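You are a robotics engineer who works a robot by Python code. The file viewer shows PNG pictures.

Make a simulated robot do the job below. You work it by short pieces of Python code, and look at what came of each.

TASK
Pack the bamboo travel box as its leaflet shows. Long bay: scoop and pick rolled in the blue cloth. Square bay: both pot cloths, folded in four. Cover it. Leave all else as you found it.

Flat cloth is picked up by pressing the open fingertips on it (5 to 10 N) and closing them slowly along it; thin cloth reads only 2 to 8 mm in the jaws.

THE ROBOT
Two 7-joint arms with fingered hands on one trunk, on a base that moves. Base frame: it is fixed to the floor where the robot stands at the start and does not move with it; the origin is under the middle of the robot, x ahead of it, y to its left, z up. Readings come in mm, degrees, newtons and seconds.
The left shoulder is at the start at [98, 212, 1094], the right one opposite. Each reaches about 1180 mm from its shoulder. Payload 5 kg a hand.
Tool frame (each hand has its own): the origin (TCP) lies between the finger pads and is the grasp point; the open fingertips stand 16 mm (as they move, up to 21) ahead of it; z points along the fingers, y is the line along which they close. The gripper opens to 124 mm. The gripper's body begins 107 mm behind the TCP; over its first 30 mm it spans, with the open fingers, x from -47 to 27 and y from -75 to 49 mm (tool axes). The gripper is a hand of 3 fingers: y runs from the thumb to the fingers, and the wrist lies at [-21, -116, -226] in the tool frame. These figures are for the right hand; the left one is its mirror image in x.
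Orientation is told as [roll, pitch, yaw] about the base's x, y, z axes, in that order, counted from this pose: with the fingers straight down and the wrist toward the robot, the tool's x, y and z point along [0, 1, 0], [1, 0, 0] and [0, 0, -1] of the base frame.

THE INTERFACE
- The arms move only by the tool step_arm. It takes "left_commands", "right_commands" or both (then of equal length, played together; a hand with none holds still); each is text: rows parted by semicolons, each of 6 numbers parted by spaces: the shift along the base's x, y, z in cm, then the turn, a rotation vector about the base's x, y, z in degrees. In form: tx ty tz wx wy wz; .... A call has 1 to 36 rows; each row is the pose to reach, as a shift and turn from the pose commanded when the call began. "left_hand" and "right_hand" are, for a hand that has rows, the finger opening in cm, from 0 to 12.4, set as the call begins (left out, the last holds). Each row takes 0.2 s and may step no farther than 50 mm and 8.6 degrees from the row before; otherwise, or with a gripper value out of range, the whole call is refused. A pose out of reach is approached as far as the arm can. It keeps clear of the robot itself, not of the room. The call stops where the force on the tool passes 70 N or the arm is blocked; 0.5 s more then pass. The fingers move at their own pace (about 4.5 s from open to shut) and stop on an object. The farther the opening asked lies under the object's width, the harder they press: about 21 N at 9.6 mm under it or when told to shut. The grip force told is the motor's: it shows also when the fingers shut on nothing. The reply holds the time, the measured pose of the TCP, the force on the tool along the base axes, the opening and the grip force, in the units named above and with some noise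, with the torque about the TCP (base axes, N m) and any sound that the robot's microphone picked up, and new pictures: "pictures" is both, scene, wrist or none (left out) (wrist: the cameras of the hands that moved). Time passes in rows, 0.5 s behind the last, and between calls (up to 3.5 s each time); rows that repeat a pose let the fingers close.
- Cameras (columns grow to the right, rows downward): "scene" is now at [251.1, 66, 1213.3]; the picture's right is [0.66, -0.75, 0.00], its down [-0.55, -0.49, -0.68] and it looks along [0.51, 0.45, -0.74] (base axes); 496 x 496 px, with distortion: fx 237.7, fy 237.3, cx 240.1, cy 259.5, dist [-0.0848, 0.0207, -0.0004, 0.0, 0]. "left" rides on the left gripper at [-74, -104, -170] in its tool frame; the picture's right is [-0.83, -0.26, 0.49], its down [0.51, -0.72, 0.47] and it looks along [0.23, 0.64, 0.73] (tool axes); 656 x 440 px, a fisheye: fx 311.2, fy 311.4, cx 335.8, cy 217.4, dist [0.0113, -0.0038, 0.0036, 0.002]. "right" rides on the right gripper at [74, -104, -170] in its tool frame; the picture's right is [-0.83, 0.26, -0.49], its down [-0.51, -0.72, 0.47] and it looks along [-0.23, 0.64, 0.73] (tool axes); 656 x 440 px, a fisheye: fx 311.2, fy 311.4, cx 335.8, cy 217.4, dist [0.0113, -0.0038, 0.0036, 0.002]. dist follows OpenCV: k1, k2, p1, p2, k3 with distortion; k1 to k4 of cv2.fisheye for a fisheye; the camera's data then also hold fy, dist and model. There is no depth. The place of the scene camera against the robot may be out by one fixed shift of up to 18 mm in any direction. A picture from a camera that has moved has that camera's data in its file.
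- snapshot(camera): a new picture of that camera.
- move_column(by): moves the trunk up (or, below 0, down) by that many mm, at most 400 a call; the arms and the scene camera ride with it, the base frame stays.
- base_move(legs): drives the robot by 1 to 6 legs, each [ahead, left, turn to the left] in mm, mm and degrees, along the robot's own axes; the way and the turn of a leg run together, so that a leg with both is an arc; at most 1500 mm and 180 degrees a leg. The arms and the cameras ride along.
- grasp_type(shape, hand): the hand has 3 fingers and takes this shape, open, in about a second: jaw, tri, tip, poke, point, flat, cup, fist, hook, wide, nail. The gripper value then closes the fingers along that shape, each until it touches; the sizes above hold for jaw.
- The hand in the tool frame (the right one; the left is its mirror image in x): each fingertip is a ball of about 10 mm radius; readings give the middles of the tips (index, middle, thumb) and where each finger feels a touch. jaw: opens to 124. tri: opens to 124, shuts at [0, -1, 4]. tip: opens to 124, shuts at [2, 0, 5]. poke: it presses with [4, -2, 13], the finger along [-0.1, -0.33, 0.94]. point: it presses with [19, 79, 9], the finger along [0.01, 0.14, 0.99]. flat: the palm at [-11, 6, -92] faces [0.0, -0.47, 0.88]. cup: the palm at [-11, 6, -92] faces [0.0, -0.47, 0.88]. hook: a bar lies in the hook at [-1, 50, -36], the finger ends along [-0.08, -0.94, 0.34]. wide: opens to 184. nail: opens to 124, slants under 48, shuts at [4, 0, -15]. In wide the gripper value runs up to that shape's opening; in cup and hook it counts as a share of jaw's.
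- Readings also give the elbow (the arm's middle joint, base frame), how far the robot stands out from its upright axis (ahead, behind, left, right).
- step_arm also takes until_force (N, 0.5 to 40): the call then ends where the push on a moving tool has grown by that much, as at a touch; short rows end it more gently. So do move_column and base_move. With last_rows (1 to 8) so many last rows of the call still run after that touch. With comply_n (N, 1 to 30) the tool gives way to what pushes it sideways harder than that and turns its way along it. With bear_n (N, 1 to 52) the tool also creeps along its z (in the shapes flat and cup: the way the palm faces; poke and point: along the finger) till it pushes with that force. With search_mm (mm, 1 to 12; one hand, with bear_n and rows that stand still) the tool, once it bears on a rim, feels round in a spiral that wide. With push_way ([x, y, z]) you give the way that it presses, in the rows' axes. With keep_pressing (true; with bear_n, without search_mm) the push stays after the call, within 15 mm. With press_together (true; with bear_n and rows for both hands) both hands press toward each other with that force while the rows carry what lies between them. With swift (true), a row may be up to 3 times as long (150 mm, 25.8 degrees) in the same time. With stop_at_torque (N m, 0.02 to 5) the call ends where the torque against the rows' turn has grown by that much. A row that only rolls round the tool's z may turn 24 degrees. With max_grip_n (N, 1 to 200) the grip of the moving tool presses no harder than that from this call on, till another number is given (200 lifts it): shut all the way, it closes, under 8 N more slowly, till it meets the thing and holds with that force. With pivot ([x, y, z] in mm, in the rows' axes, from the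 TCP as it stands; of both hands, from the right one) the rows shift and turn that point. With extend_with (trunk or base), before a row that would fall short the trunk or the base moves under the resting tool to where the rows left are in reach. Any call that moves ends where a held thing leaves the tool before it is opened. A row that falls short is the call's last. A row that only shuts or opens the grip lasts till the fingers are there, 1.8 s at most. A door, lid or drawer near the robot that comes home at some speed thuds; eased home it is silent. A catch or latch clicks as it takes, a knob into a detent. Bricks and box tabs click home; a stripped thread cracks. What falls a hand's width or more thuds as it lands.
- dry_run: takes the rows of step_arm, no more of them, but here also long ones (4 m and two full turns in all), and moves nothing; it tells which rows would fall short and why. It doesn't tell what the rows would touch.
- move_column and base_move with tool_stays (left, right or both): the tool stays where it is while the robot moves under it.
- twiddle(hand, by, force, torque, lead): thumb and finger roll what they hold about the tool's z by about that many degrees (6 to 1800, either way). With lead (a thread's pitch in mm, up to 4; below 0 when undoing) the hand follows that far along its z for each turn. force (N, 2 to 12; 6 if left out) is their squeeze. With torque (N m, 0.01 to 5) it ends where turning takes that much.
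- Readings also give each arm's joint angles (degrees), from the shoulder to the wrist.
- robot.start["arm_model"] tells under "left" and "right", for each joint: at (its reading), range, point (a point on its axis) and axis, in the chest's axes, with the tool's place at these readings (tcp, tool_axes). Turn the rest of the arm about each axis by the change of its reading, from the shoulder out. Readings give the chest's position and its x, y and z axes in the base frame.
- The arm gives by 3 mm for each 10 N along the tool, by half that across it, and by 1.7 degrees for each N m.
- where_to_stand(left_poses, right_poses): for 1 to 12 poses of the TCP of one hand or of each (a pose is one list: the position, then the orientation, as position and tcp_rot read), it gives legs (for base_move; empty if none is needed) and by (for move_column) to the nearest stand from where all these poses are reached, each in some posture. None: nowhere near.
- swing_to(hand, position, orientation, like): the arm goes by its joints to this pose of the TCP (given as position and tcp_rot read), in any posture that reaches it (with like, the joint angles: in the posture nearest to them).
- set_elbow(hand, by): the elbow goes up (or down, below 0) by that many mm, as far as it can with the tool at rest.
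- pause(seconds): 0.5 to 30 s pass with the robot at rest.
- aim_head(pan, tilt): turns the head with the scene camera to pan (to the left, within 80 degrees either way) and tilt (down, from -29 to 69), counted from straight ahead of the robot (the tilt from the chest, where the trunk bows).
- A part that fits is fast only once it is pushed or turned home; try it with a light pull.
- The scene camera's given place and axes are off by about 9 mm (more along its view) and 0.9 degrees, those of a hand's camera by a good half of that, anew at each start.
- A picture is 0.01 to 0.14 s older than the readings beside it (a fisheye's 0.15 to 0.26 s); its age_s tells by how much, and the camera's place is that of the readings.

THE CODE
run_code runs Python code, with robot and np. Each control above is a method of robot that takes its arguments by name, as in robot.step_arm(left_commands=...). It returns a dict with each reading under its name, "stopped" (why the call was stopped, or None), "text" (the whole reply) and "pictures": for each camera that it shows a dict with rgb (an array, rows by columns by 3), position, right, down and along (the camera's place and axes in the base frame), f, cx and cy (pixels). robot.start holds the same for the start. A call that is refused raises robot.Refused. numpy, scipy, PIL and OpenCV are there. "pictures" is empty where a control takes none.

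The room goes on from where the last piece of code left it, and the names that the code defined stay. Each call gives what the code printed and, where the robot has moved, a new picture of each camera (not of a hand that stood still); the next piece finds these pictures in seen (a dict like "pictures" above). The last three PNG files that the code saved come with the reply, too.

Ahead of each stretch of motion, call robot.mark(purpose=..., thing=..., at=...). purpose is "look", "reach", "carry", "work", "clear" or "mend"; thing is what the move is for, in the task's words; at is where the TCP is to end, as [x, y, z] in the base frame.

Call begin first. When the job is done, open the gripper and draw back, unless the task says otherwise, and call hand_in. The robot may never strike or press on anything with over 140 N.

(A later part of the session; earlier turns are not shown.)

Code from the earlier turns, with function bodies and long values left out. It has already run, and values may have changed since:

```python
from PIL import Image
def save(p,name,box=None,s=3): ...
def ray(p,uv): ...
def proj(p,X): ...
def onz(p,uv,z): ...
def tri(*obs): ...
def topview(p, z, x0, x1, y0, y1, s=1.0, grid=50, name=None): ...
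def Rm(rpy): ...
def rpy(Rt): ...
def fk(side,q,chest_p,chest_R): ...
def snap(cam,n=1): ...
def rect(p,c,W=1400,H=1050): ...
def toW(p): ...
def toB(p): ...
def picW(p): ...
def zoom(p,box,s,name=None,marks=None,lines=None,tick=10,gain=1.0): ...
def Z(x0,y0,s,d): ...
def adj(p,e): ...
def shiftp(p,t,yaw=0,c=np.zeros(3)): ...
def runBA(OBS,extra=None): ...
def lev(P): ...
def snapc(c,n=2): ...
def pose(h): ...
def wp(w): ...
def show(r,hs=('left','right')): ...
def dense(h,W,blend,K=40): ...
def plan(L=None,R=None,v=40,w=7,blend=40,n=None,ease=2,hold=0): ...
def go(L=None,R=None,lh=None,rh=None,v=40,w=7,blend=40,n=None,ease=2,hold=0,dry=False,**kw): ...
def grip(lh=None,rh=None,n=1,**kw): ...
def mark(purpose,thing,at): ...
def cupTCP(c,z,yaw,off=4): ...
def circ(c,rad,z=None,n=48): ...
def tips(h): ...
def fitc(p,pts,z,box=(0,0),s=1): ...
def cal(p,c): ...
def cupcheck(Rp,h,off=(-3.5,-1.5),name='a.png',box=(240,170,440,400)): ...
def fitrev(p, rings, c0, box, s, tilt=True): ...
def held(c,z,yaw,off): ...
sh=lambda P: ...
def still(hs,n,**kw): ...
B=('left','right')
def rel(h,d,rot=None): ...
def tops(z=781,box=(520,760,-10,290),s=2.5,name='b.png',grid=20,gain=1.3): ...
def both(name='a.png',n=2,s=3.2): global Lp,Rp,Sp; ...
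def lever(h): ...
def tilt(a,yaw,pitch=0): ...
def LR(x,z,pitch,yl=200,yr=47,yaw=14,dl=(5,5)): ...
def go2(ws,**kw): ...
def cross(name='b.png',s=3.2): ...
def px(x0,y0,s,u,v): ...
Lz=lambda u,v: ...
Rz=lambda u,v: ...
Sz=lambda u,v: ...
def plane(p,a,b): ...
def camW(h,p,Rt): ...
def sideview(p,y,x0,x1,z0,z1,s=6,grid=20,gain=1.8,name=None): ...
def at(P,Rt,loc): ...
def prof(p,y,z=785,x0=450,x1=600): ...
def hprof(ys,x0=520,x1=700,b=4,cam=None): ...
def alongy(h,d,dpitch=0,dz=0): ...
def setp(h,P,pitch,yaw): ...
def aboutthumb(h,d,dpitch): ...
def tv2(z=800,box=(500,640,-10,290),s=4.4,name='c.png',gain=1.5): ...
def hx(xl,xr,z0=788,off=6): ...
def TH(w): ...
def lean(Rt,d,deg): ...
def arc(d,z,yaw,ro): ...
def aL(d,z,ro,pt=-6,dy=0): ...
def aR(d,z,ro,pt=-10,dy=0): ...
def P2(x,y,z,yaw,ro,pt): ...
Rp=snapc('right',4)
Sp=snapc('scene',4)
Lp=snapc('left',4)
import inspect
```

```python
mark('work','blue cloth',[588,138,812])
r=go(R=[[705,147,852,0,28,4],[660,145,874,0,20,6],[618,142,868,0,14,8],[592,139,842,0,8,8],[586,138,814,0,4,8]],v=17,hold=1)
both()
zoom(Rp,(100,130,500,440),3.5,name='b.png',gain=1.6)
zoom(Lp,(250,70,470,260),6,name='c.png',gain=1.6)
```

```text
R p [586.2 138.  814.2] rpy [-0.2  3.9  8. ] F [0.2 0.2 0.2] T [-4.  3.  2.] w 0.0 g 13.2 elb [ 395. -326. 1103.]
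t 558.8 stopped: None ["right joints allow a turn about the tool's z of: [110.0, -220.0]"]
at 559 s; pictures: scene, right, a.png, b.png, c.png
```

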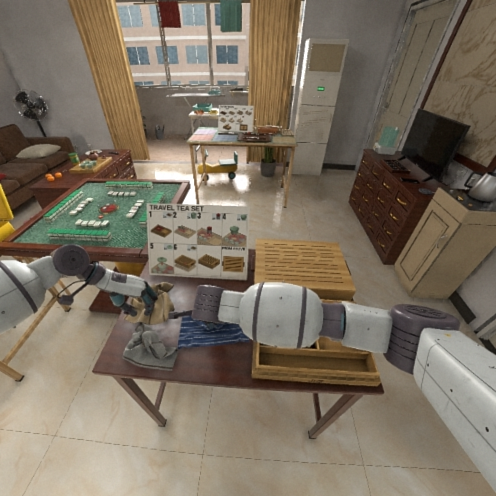

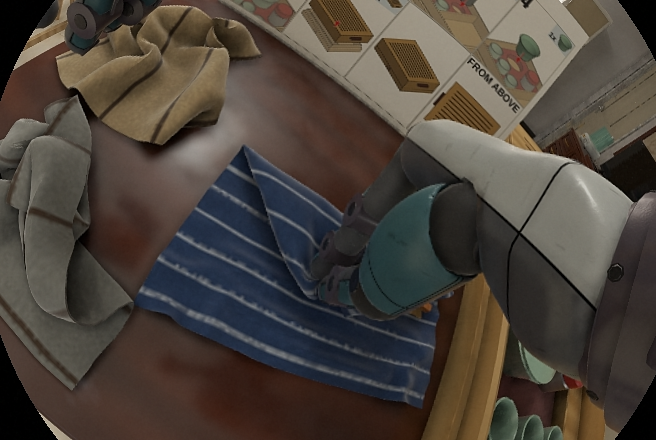

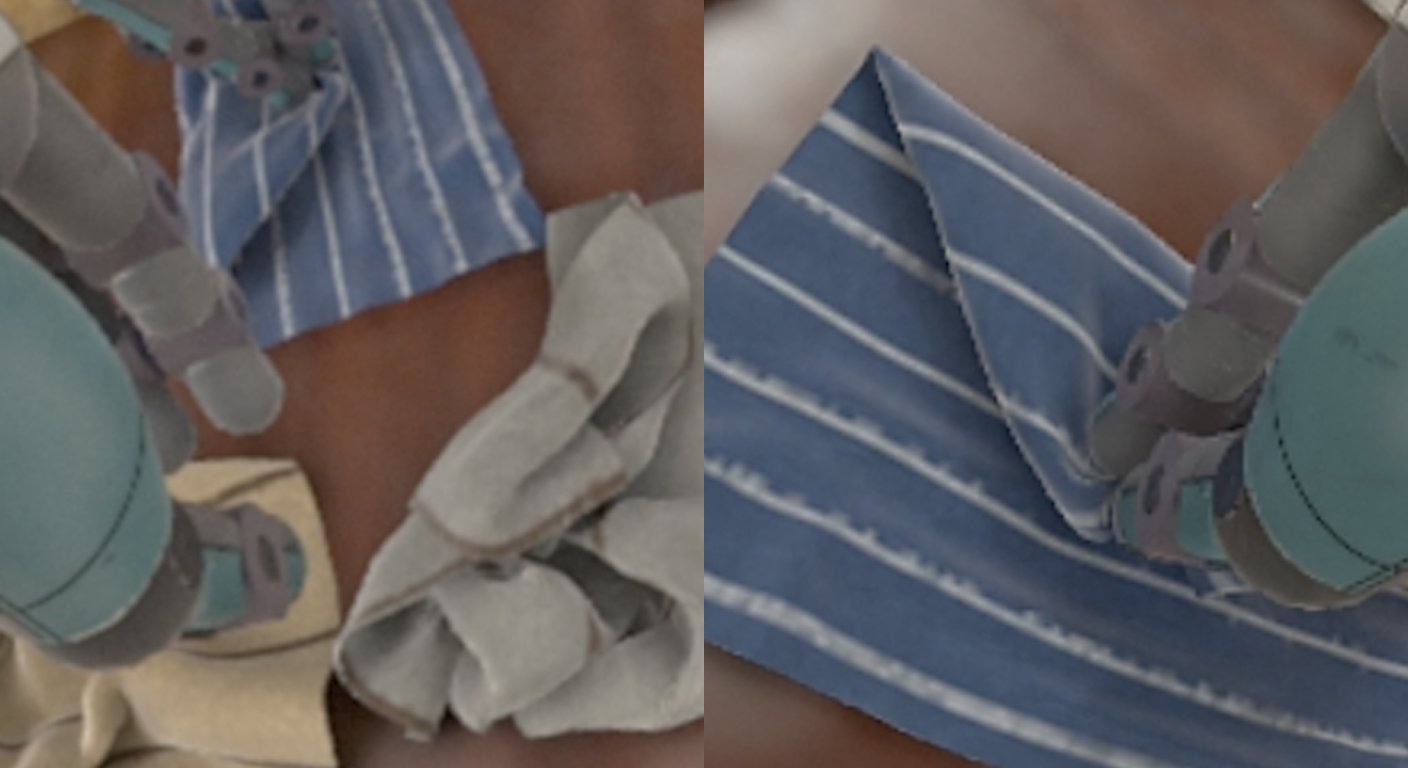

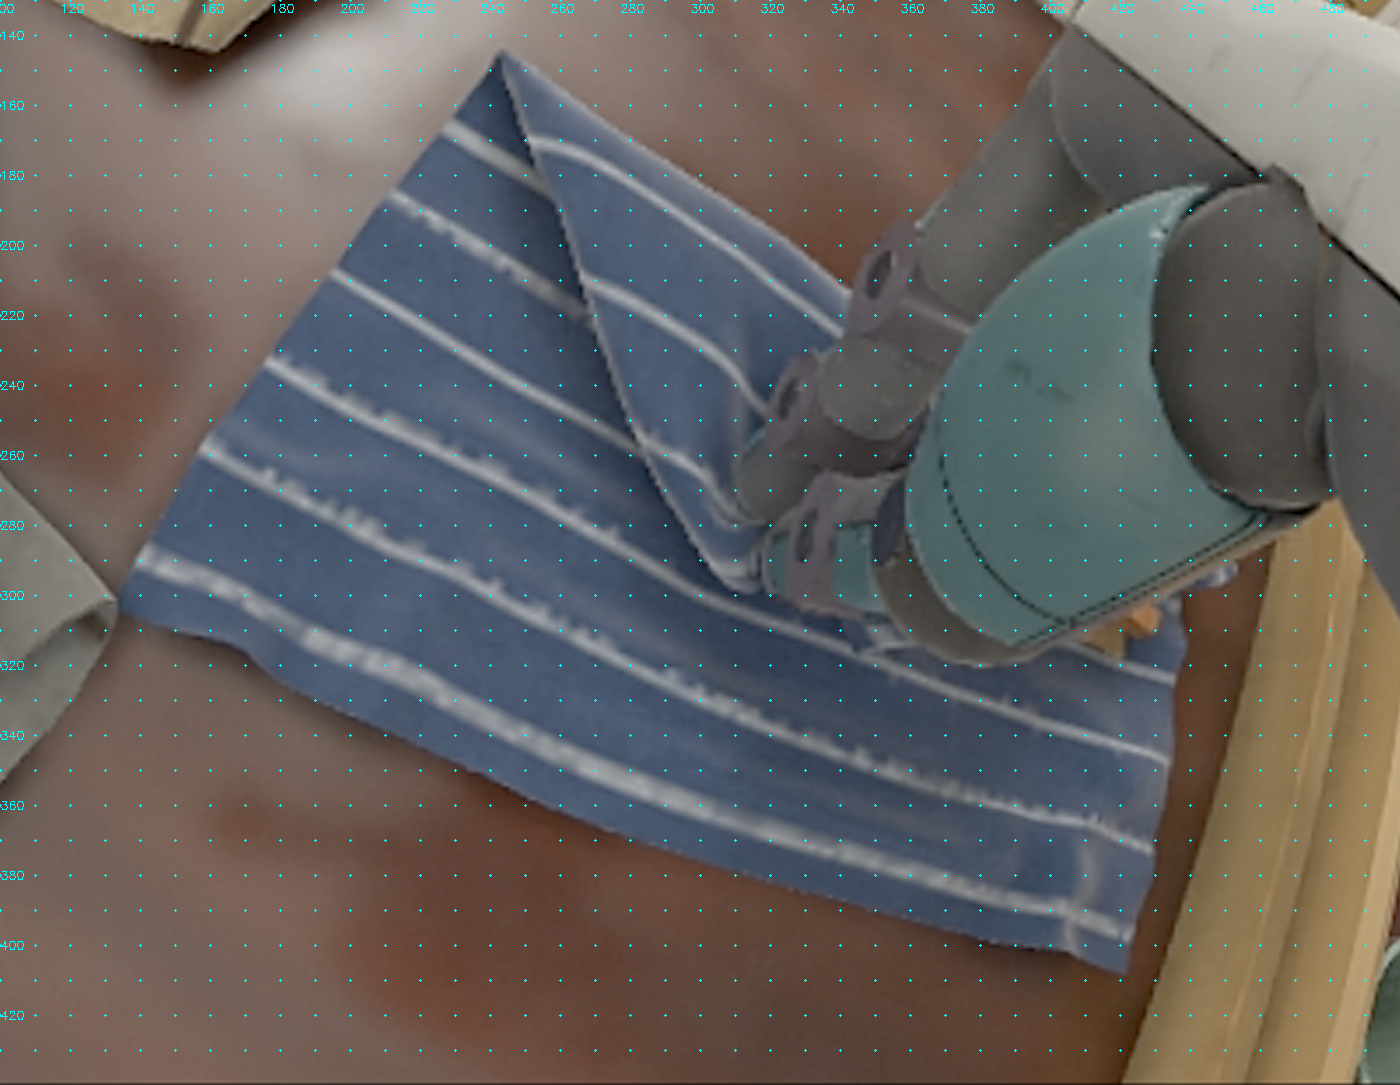

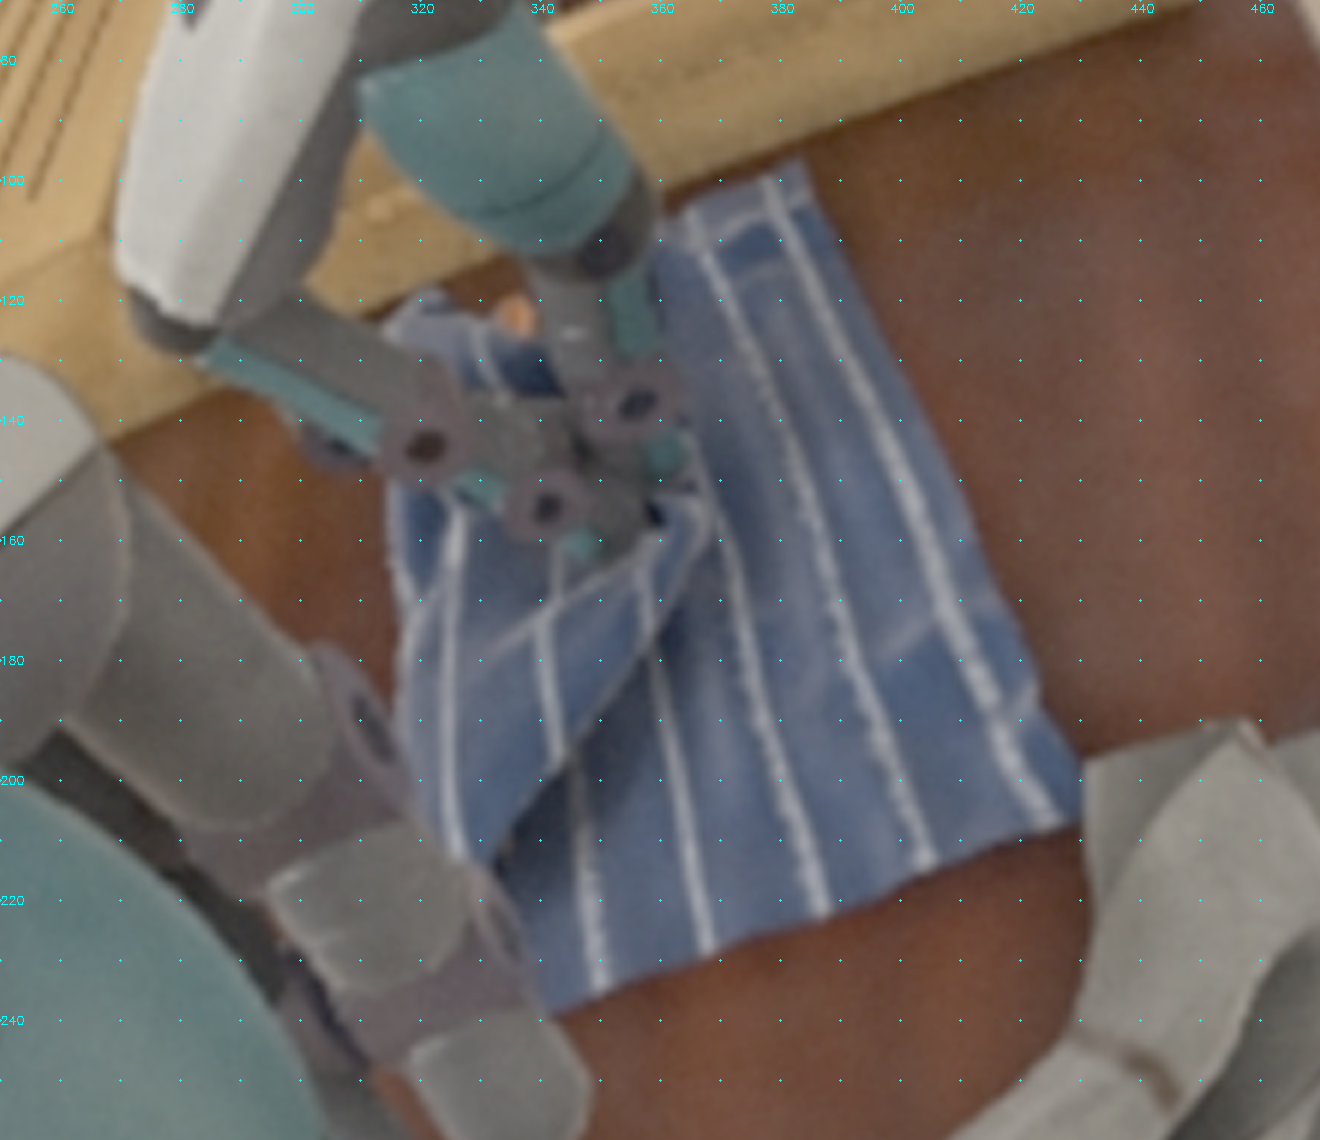

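```python
r=go(R=[[584,138,802,0,0,8],[578,137,801,0,-2,8]],n=6,ease=0.5,rh=20)
mark('reach','blue cloth',[550,55,850])
r=go(R=[[577,137,838,0,-2,14],[560,90,868,0,-1,55],[548,52,862,0,-1,98]],L=[[558,348,900,0,-2,-70],[545,290,885,0,-1,-76],[528,215,866,0,-1,-82]],v=[14,30,30],w=8,hold=1)
r=grip(lh=44,rh=44)
both()
tv2(783,(470,700,-20,290),3.6,name='c.png',gain=1.6)
im=topview(Sp,783,470,700,-20,290,3.6,grid=20); Image.fromarray((255*(im/255.)**(1/1.8)).astype(np.uint8)).save('b.png')
```

```text
R p [577.6 136.9 801.2] rpy [ 0.2 -2.   7.9] F [ 0.3  0.4 -0.1] T [-5.  0.  0.] w 19.9 g 0.0 elb [ 384. -334. 1091.]
t 560.5 stopped: None ["right joints allow a turn about the tool's z of: [100.0, -70.0]"]
L p [527.9 215.1 866.1] rpy [ -0.1  -0.8 -82.2] F [ 0.5  0.3 -0.5] T [-11.   8.  -2.] w 18.8 g 0.1 elb [ 174.  593. 1130.]
R p [548.   52.4 861.9] rpy [ 0.  -0.7 98.1] F [0.2 0.3 0. ] T [-5.  2.  4.] w 19.3 g 0.0 elb [ 427. -432. 1271.]
t 564.5 stopped: None ["left joints allow a turn about the tool's z of: [160.0, -140.0]", "right joints allow a turn about the tool's z of: [10.0, -150.0]"]
L p [527.8 215.  866.1] rpy [ -0.1  -0.8 -82.2] F [ 0.4  0.2 -0.5] T [-9.  7. -2.] w 41.5 g 0.0 elb [ 174.  593. 1130.]
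R p [548.   52.1 861.8] rpy [ 0.  -0.7 98.1] F [ 0.   0.2 -0.3] T [-3.  2.  3.] w 40.6 g 0.1 elb [ 427. -432. 1271.]
t 565.4 stopped: None ["left joints allow a turn about the tool's z of: [160.0, -140.0]", "right joints allow a turn about the tool's z of: [10.0, -150.0]"]
at 565 s; pictures: scene, right, left, a.png, c.png, b.png
```

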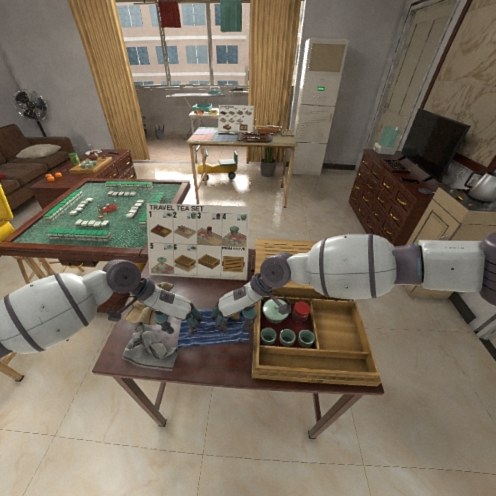

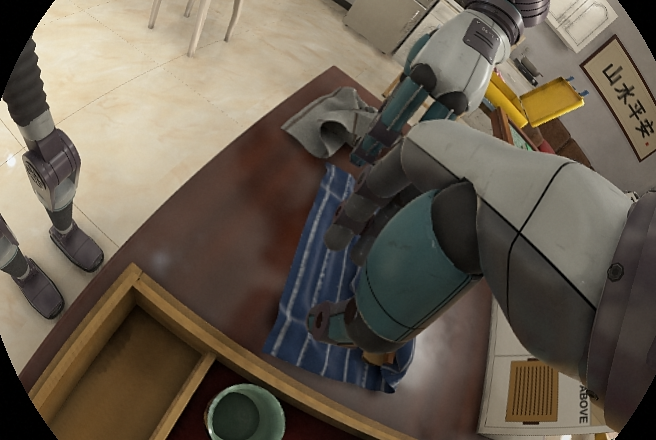

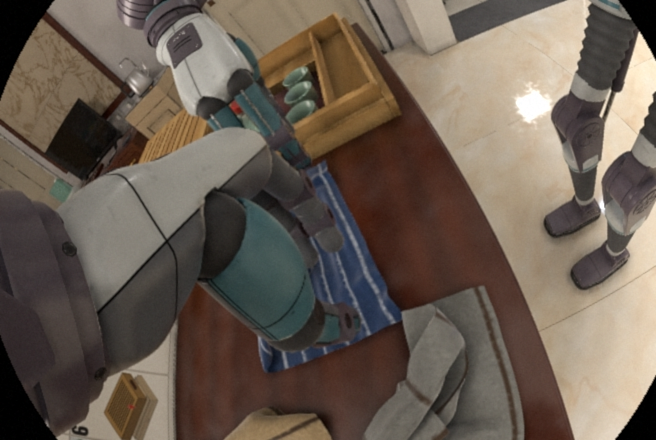

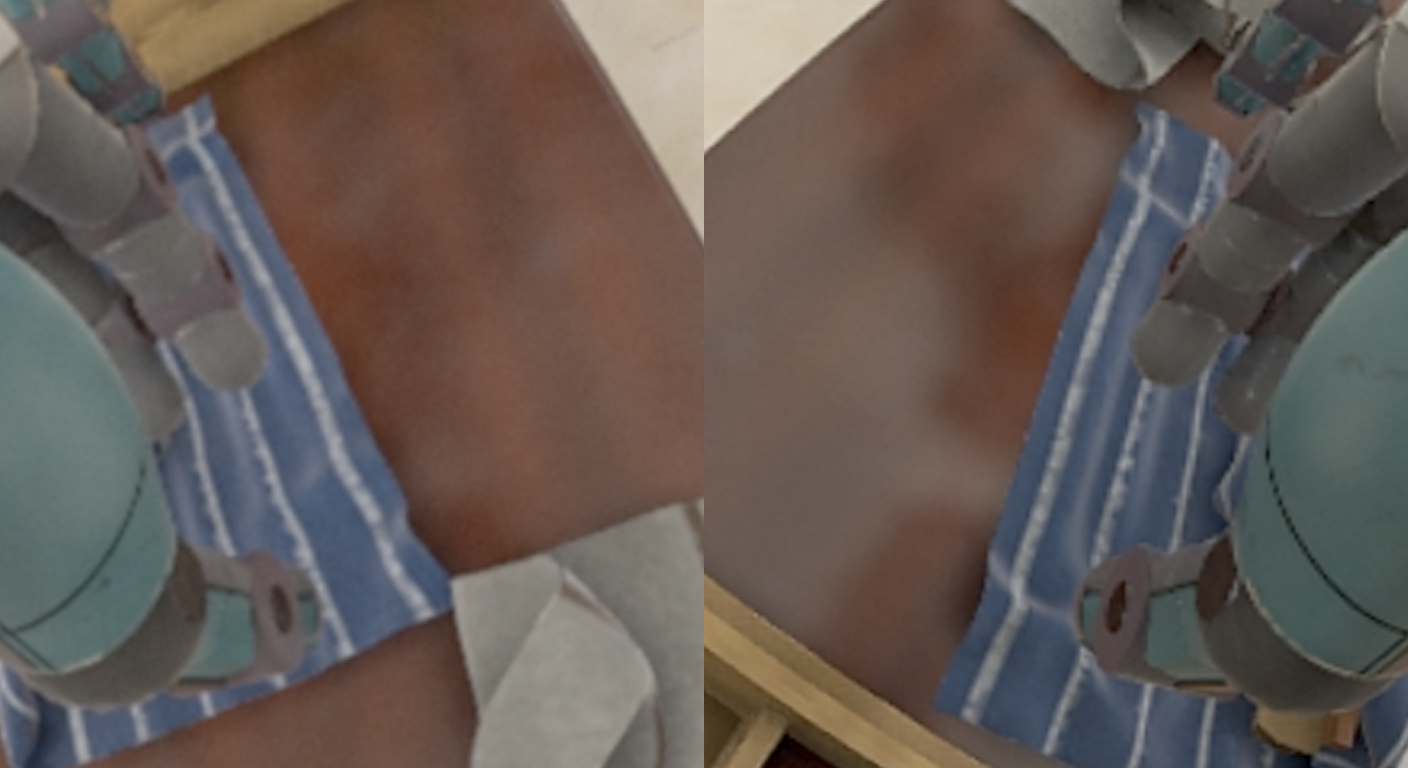

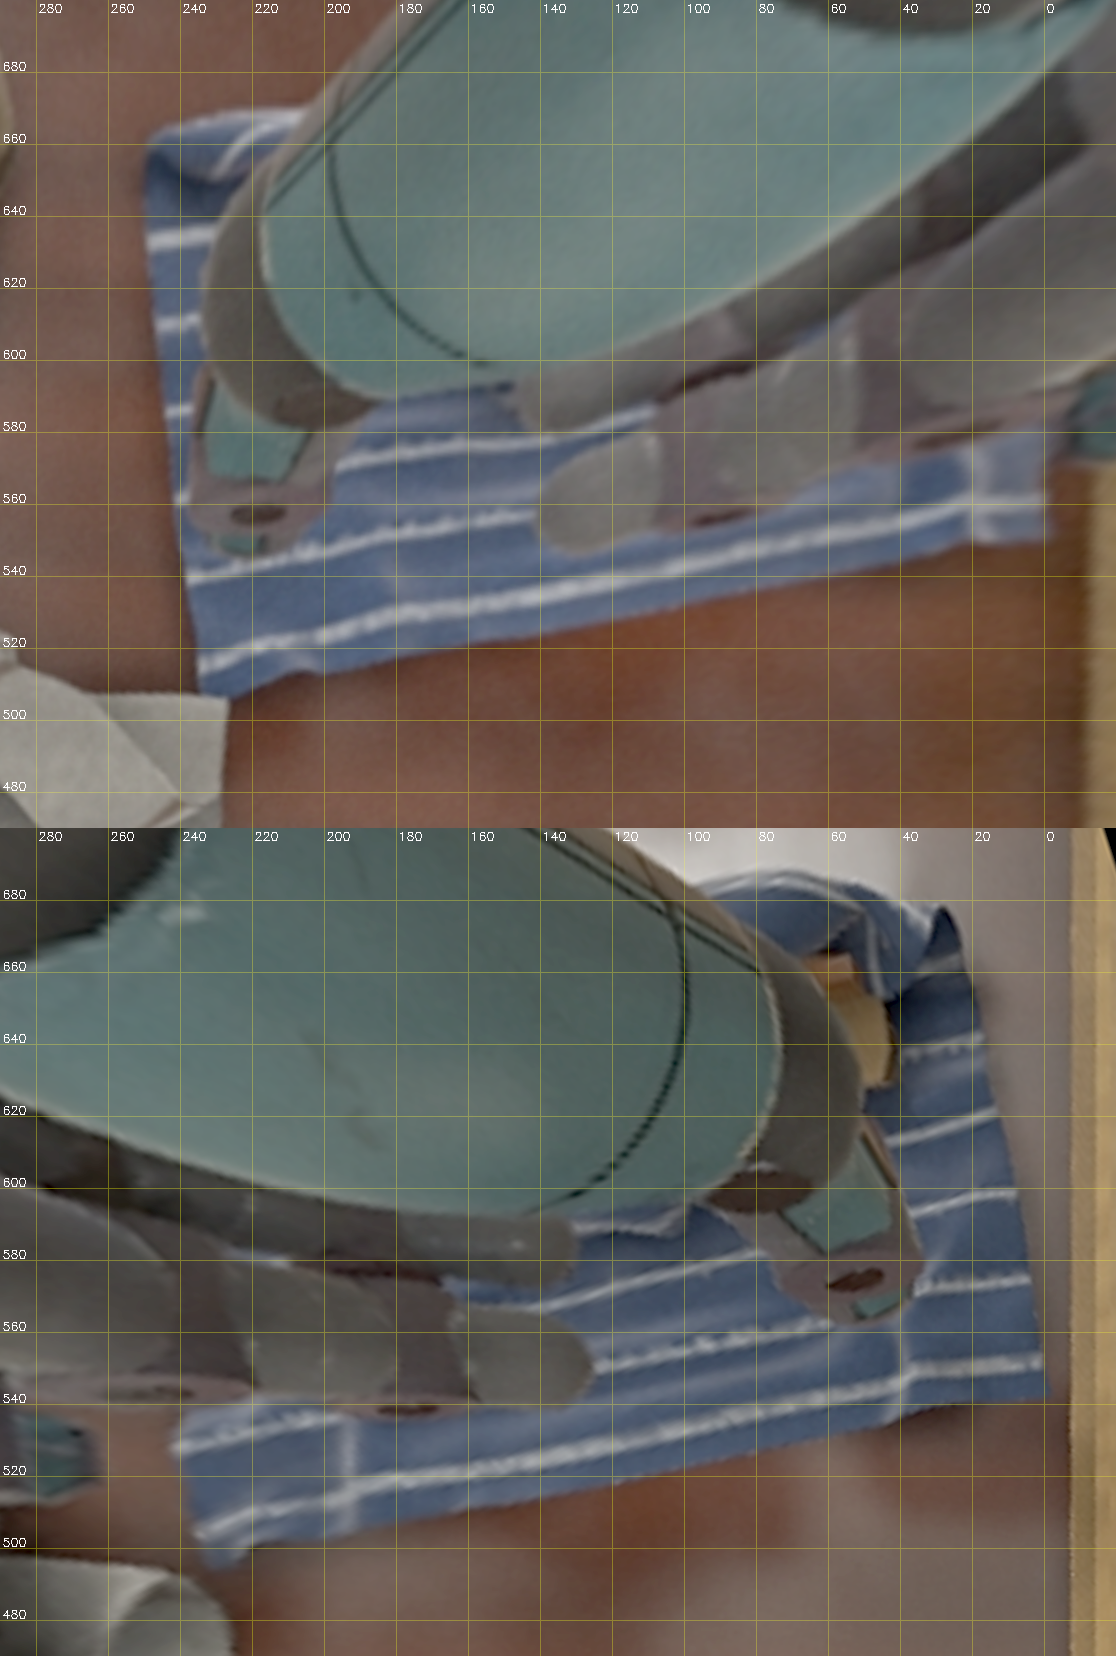

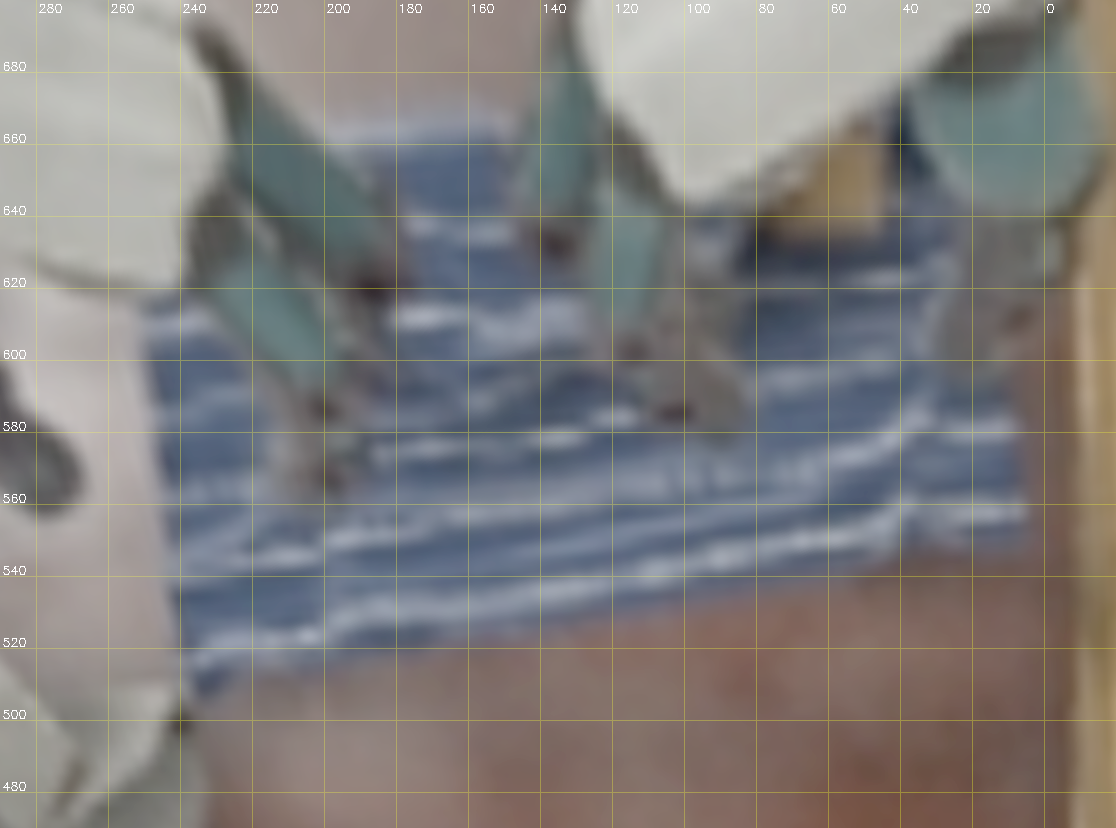

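```python
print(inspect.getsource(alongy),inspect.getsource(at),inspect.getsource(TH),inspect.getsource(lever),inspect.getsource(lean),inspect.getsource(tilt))
RL=Rm([0,-1,-80]); RR=Rm([0,-1,100])
pl=at([523,223,801],RL,TH(44)); pr=at([552,25,796],RR,TH(44))
print(pl,pr)
mark('reach','blue cloth',pr[0])
r=go(L=[(pl[0]+[0,0,25],RL),pl],R=[(pr[0]+[0,0,25],RR),pr],v=[25,10],hold=1,lh=44,rh=44)
print(tips('left'),tips('right'))
both()
```

```text
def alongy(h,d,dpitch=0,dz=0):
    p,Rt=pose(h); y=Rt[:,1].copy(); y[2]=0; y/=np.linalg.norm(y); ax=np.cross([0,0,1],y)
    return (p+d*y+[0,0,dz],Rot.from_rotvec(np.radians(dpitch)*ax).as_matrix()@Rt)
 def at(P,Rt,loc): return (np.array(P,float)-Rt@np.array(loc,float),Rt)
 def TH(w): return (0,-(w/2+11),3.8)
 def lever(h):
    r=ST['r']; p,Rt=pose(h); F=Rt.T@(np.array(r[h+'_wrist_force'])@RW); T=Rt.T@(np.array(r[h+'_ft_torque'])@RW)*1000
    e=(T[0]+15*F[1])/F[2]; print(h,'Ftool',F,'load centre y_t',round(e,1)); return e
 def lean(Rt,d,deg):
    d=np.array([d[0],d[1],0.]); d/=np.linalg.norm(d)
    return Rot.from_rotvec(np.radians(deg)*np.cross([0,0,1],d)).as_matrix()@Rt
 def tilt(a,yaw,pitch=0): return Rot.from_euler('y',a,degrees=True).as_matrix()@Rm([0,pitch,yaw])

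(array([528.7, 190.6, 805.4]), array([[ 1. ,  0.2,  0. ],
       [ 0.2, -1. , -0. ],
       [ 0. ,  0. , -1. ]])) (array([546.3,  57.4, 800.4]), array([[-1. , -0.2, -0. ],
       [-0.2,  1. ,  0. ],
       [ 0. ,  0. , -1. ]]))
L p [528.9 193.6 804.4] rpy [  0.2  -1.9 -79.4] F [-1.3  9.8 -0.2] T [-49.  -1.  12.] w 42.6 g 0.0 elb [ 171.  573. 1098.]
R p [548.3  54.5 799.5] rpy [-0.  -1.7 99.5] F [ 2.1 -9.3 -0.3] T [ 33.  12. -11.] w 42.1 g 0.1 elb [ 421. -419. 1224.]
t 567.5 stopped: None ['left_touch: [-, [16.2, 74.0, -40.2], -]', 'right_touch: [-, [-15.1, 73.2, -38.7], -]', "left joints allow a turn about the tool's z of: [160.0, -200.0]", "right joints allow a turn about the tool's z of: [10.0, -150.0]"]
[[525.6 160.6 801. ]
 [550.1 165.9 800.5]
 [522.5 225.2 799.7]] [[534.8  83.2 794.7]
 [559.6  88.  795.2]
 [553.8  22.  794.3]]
at 568 s; pictures: scene, right, left, a.png
```

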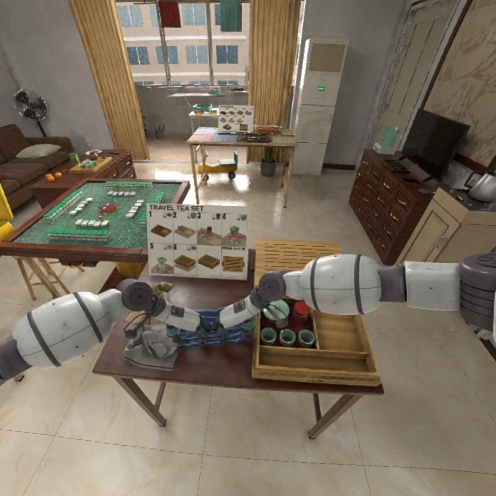

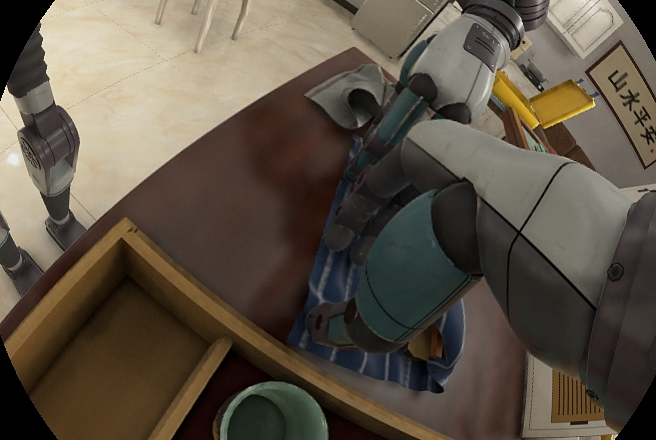

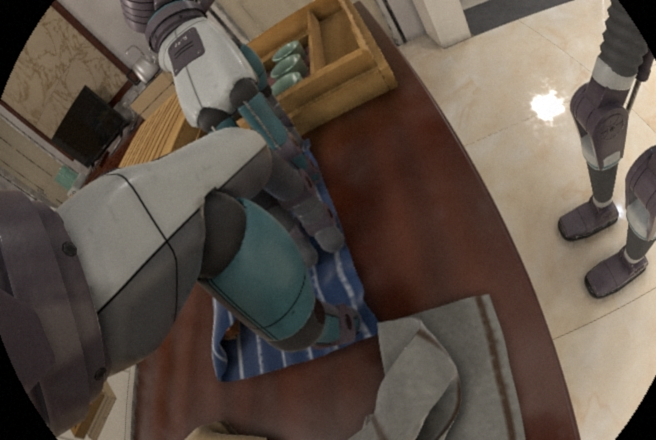

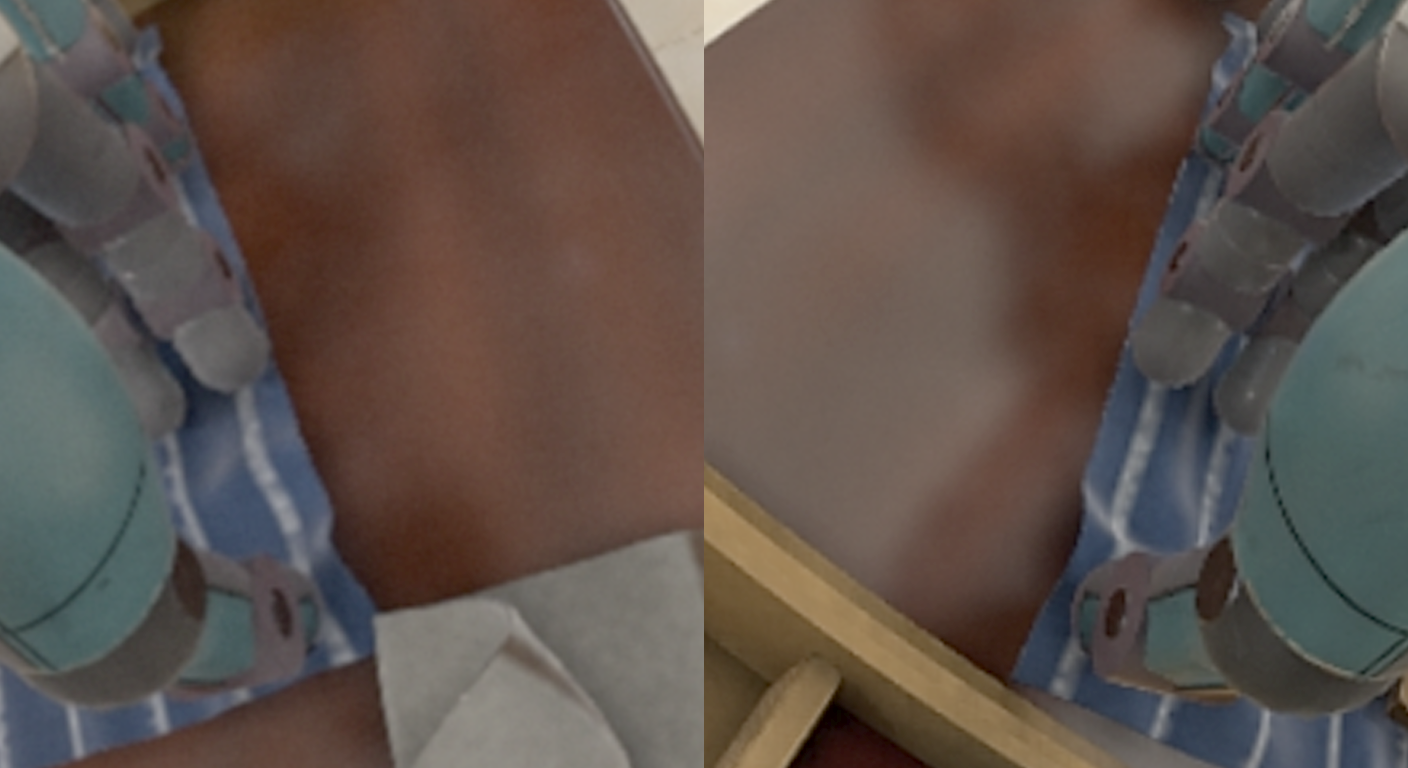

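```python
pl=at([522.5,226,797.5],RL,TH(36)); pr=at([553,22.5,792.5],RR,TH(36))
r=go(L=[pl],R=[pr],n=3,ease=0.5,lh=36,rh=36)
print(tips('left'),tips('right'))
r=still(B,5,bear_n=9)
lever('left');lever('right')
print(tips('left'),tips('right'))
```

```text
L p [528.2 194.1 802.7] rpy [ -0.1  -0.3 -80.3] F [ 0.2  0.3 -0.4] T [-9.  3. -1.] w 37.4 g 0.1 elb [ 176.  571. 1098.]
R p [546.2  53.6 797.5] rpy [  0.1  -0.3 100.5] F [ 0.5  0.3 -0.2] T [-3.  8.  7.] w 34.4 g 0.1 elb [ 424. -414. 1227.]
t 568.8 stopped: stopped in row 3 (left hand): the held thing left the tool; the commanded pose is now the measured one ["left joints allow a turn about the tool's z of: [160.0, -200.0]", "right joints allow a turn about the tool's z of: [10.0, -150.0]", 'stopped in row 3 (left hand): the held thing left the tool; the commanded pose is now the measured one']
[[524.6 166.7 798.9]
 [548.6 170.2 798.8]
 [523.3 221.7 799.7]] [[533.7  79.1 792.1]
 [557.1  84.4 793.6]
 [551.4  24.6 793.6]]
L p [527.9 193.8 800.8] rpy [ -0.1  -0.1 -80.2] F [ 0.8  0.8 11.4] T [11. 12. -1.] w 34.9 g 0.1 elb [ 177.  569. 1097.]
R p [545.4  53.6 794.6] rpy [  0.1   0.1 100.4] F [ 0.5 -0.9 11.3] T [-42.  -5.   5.] w 37.0 g 0.0 elb [ 424. -412. 1226.]
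t 570.1 stopped: None ['left_touch: [[-14.0, 27.7, 15.8], -, [-6.0, -33.0, 16.7]]', 'right_touch: [-, -, [3.9, -32.9, 16.3]]', "left joints allow a turn about the tool's z of: [160.0, -200.0]", "right joints allow a turn about the tool's z of: [10.0, -150.0]"]
left Ftool [  0.9  -0.6 -11.4] load centre y_t -10.3
right Ftool [ -0.3  -1.  -11.3] load centre y_t -35.8
[[524.1 165.6 796.3]
 [548.8 169.2 797.3]
 [523.1 221.6 797.3]] [[532.1  80.  790.8]
 [556.3  84.3 790.5]
 [550.5  24.5 791. ]]
at 570 s; pictures: scene, right, left
```

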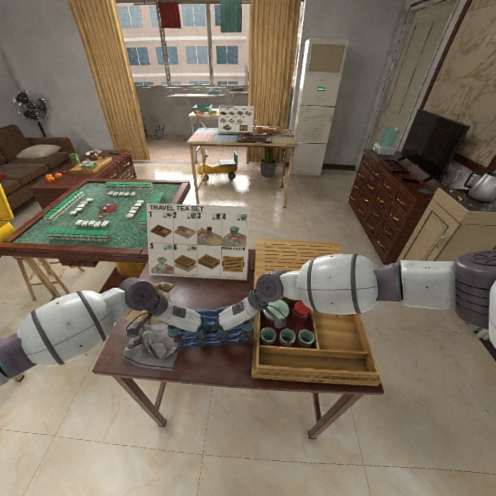

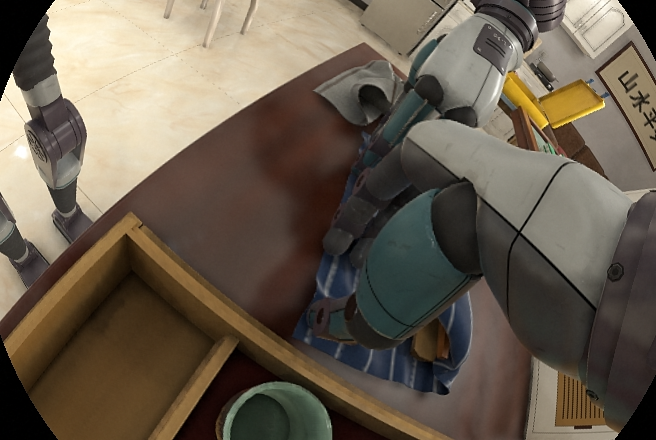

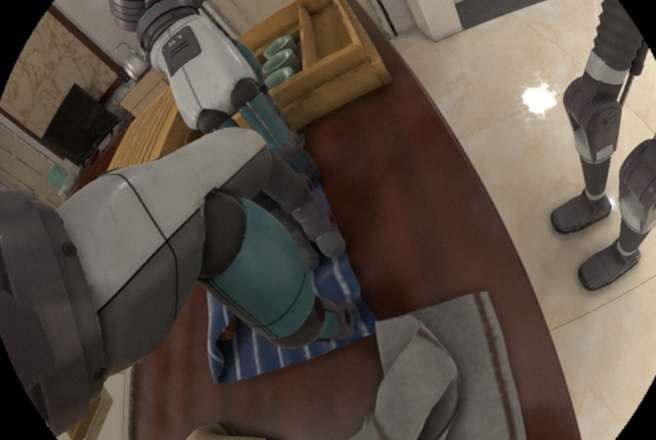

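```python
mark('work','blue cloth',[545,64,820])
r=go(L=[alongy('left',9,-1)],R=[alongy('right',9,-1)],n=8,ease=0.5,hold=3,bear_n=9,lh=0,rh=0,max_grip_n=16)
r=go(L=[alongy('left',2,-5,26)],R=[alongy('right',2,-5,26)],v=7,hold=1)
both()
zoom(Sp,(160,280,270,360),11,name='b.png',gain=1.6)
```

```text
L p [528.8 185.4 800.9] rpy [ -0.2  -1.  -80.1] F [-1.9  1.3  7.6] T [ 2. 10.  1.] w 0.0 g 15.9 elb [ 178.  565. 1093.]
R p [545.   61.9 794.9] rpy [ -0.2  -1.  100.4] F [ 0.7 -1.   4. ] T [-8.  1.  3.] w 0.0 g 15.9 elb [ 423. -410. 1221.]
t 572.8 stopped: None ["left joints allow a turn about the tool's z of: [160.0, -200.0]", "right joints allow a turn about the tool's z of: [10.0, -150.0]"]
L p [529.4 182.7 822.8] rpy [ -0.1  -6.2 -80.1] F [ 0.5 -0.1  0.3] T [-3.  9. -5.] w 0.0 g 2.7 elb [ 168.  575. 1098.]
R p [544.8  64.4 817.8] rpy [ -0.2  -6.3 100.4] F [ 0.2  0.5 -0.3] T [-4.  3.  6.] w 0.0 g 2.9 elb [ 409. -431. 1210.]
t 575.5 stopped: None ["left joints allow a turn about the tool's z of: [160.0, -190.0]", "right joints allow a turn about the tool's z of: [10.0, -150.0]"]
at 577 s; pictures: scene, right, left, a.png, b.png
```

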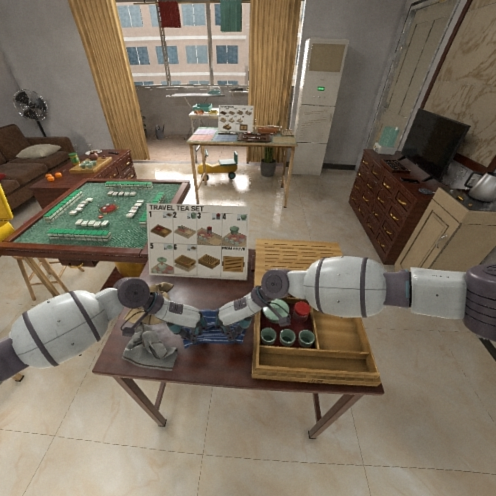

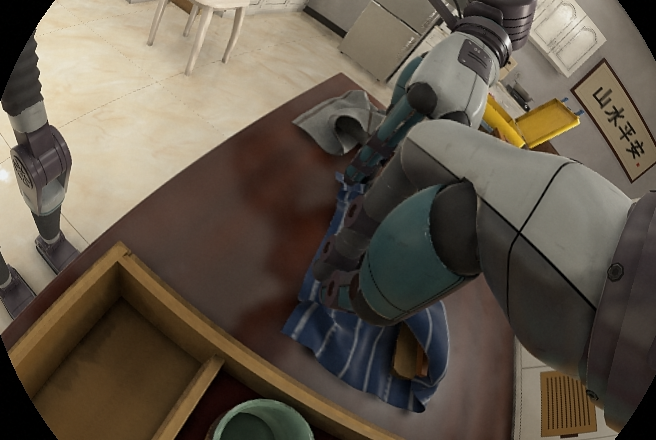

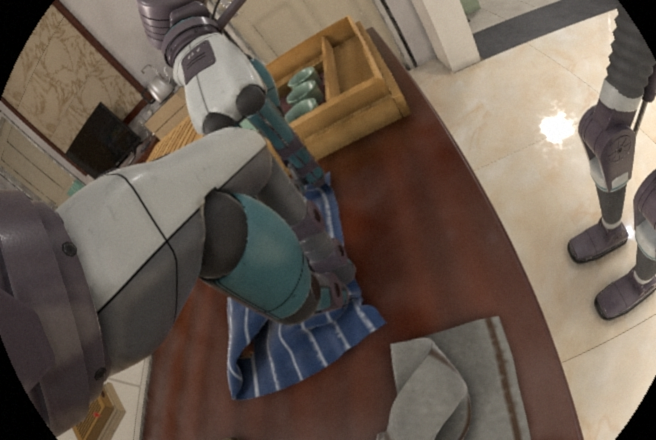

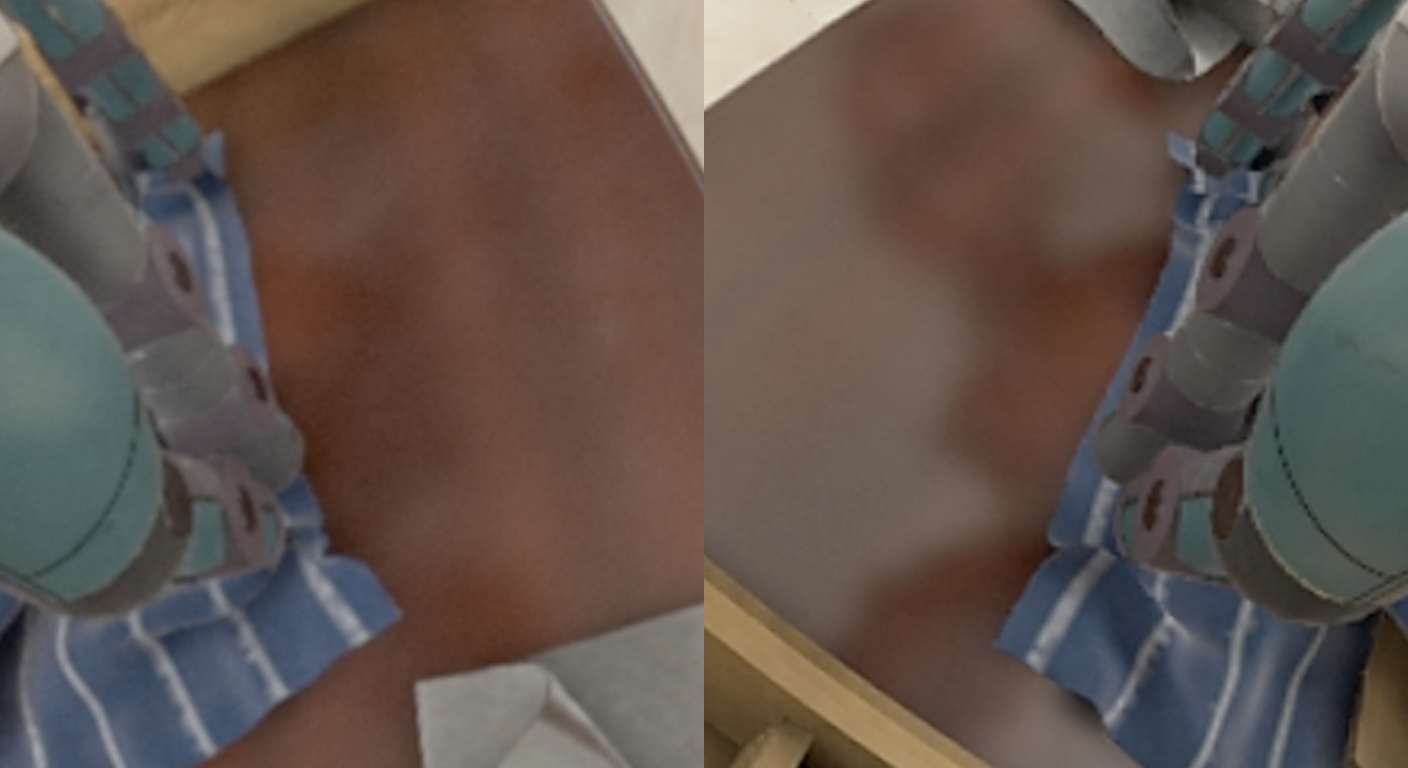

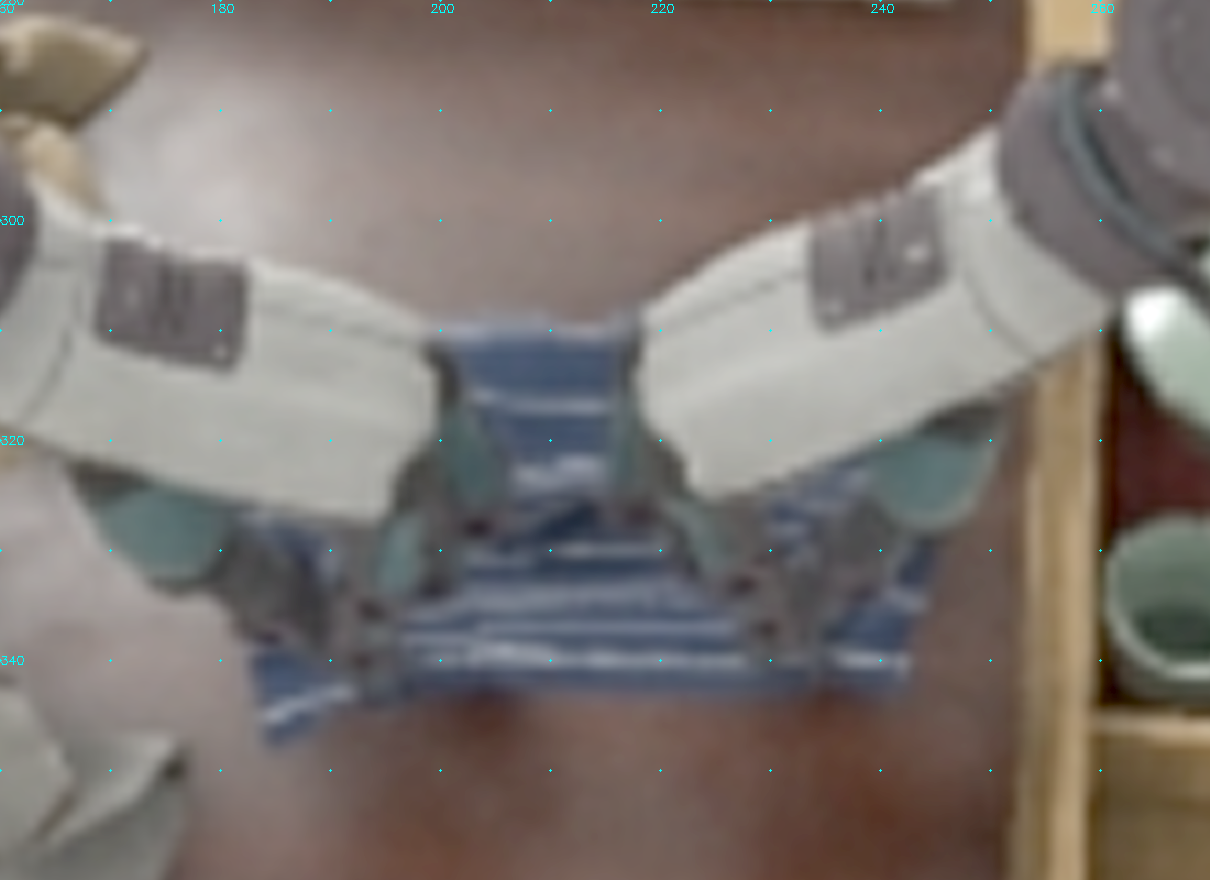

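```python
tv2(785,(480,640,-20,270),4.4,name='c.png',gain=1.6)
print(tips('left'),tips('right'))
```

```text
[[521.4 179.8 818.6]
 [545.3 179.3 818. ]
 [529.3 192.2 818.3]] [[535.   66.3 812.9]
 [558.8  72.1 813.7]
 [548.   54.2 812.6]]
at 577 s; pictures: c.png
```

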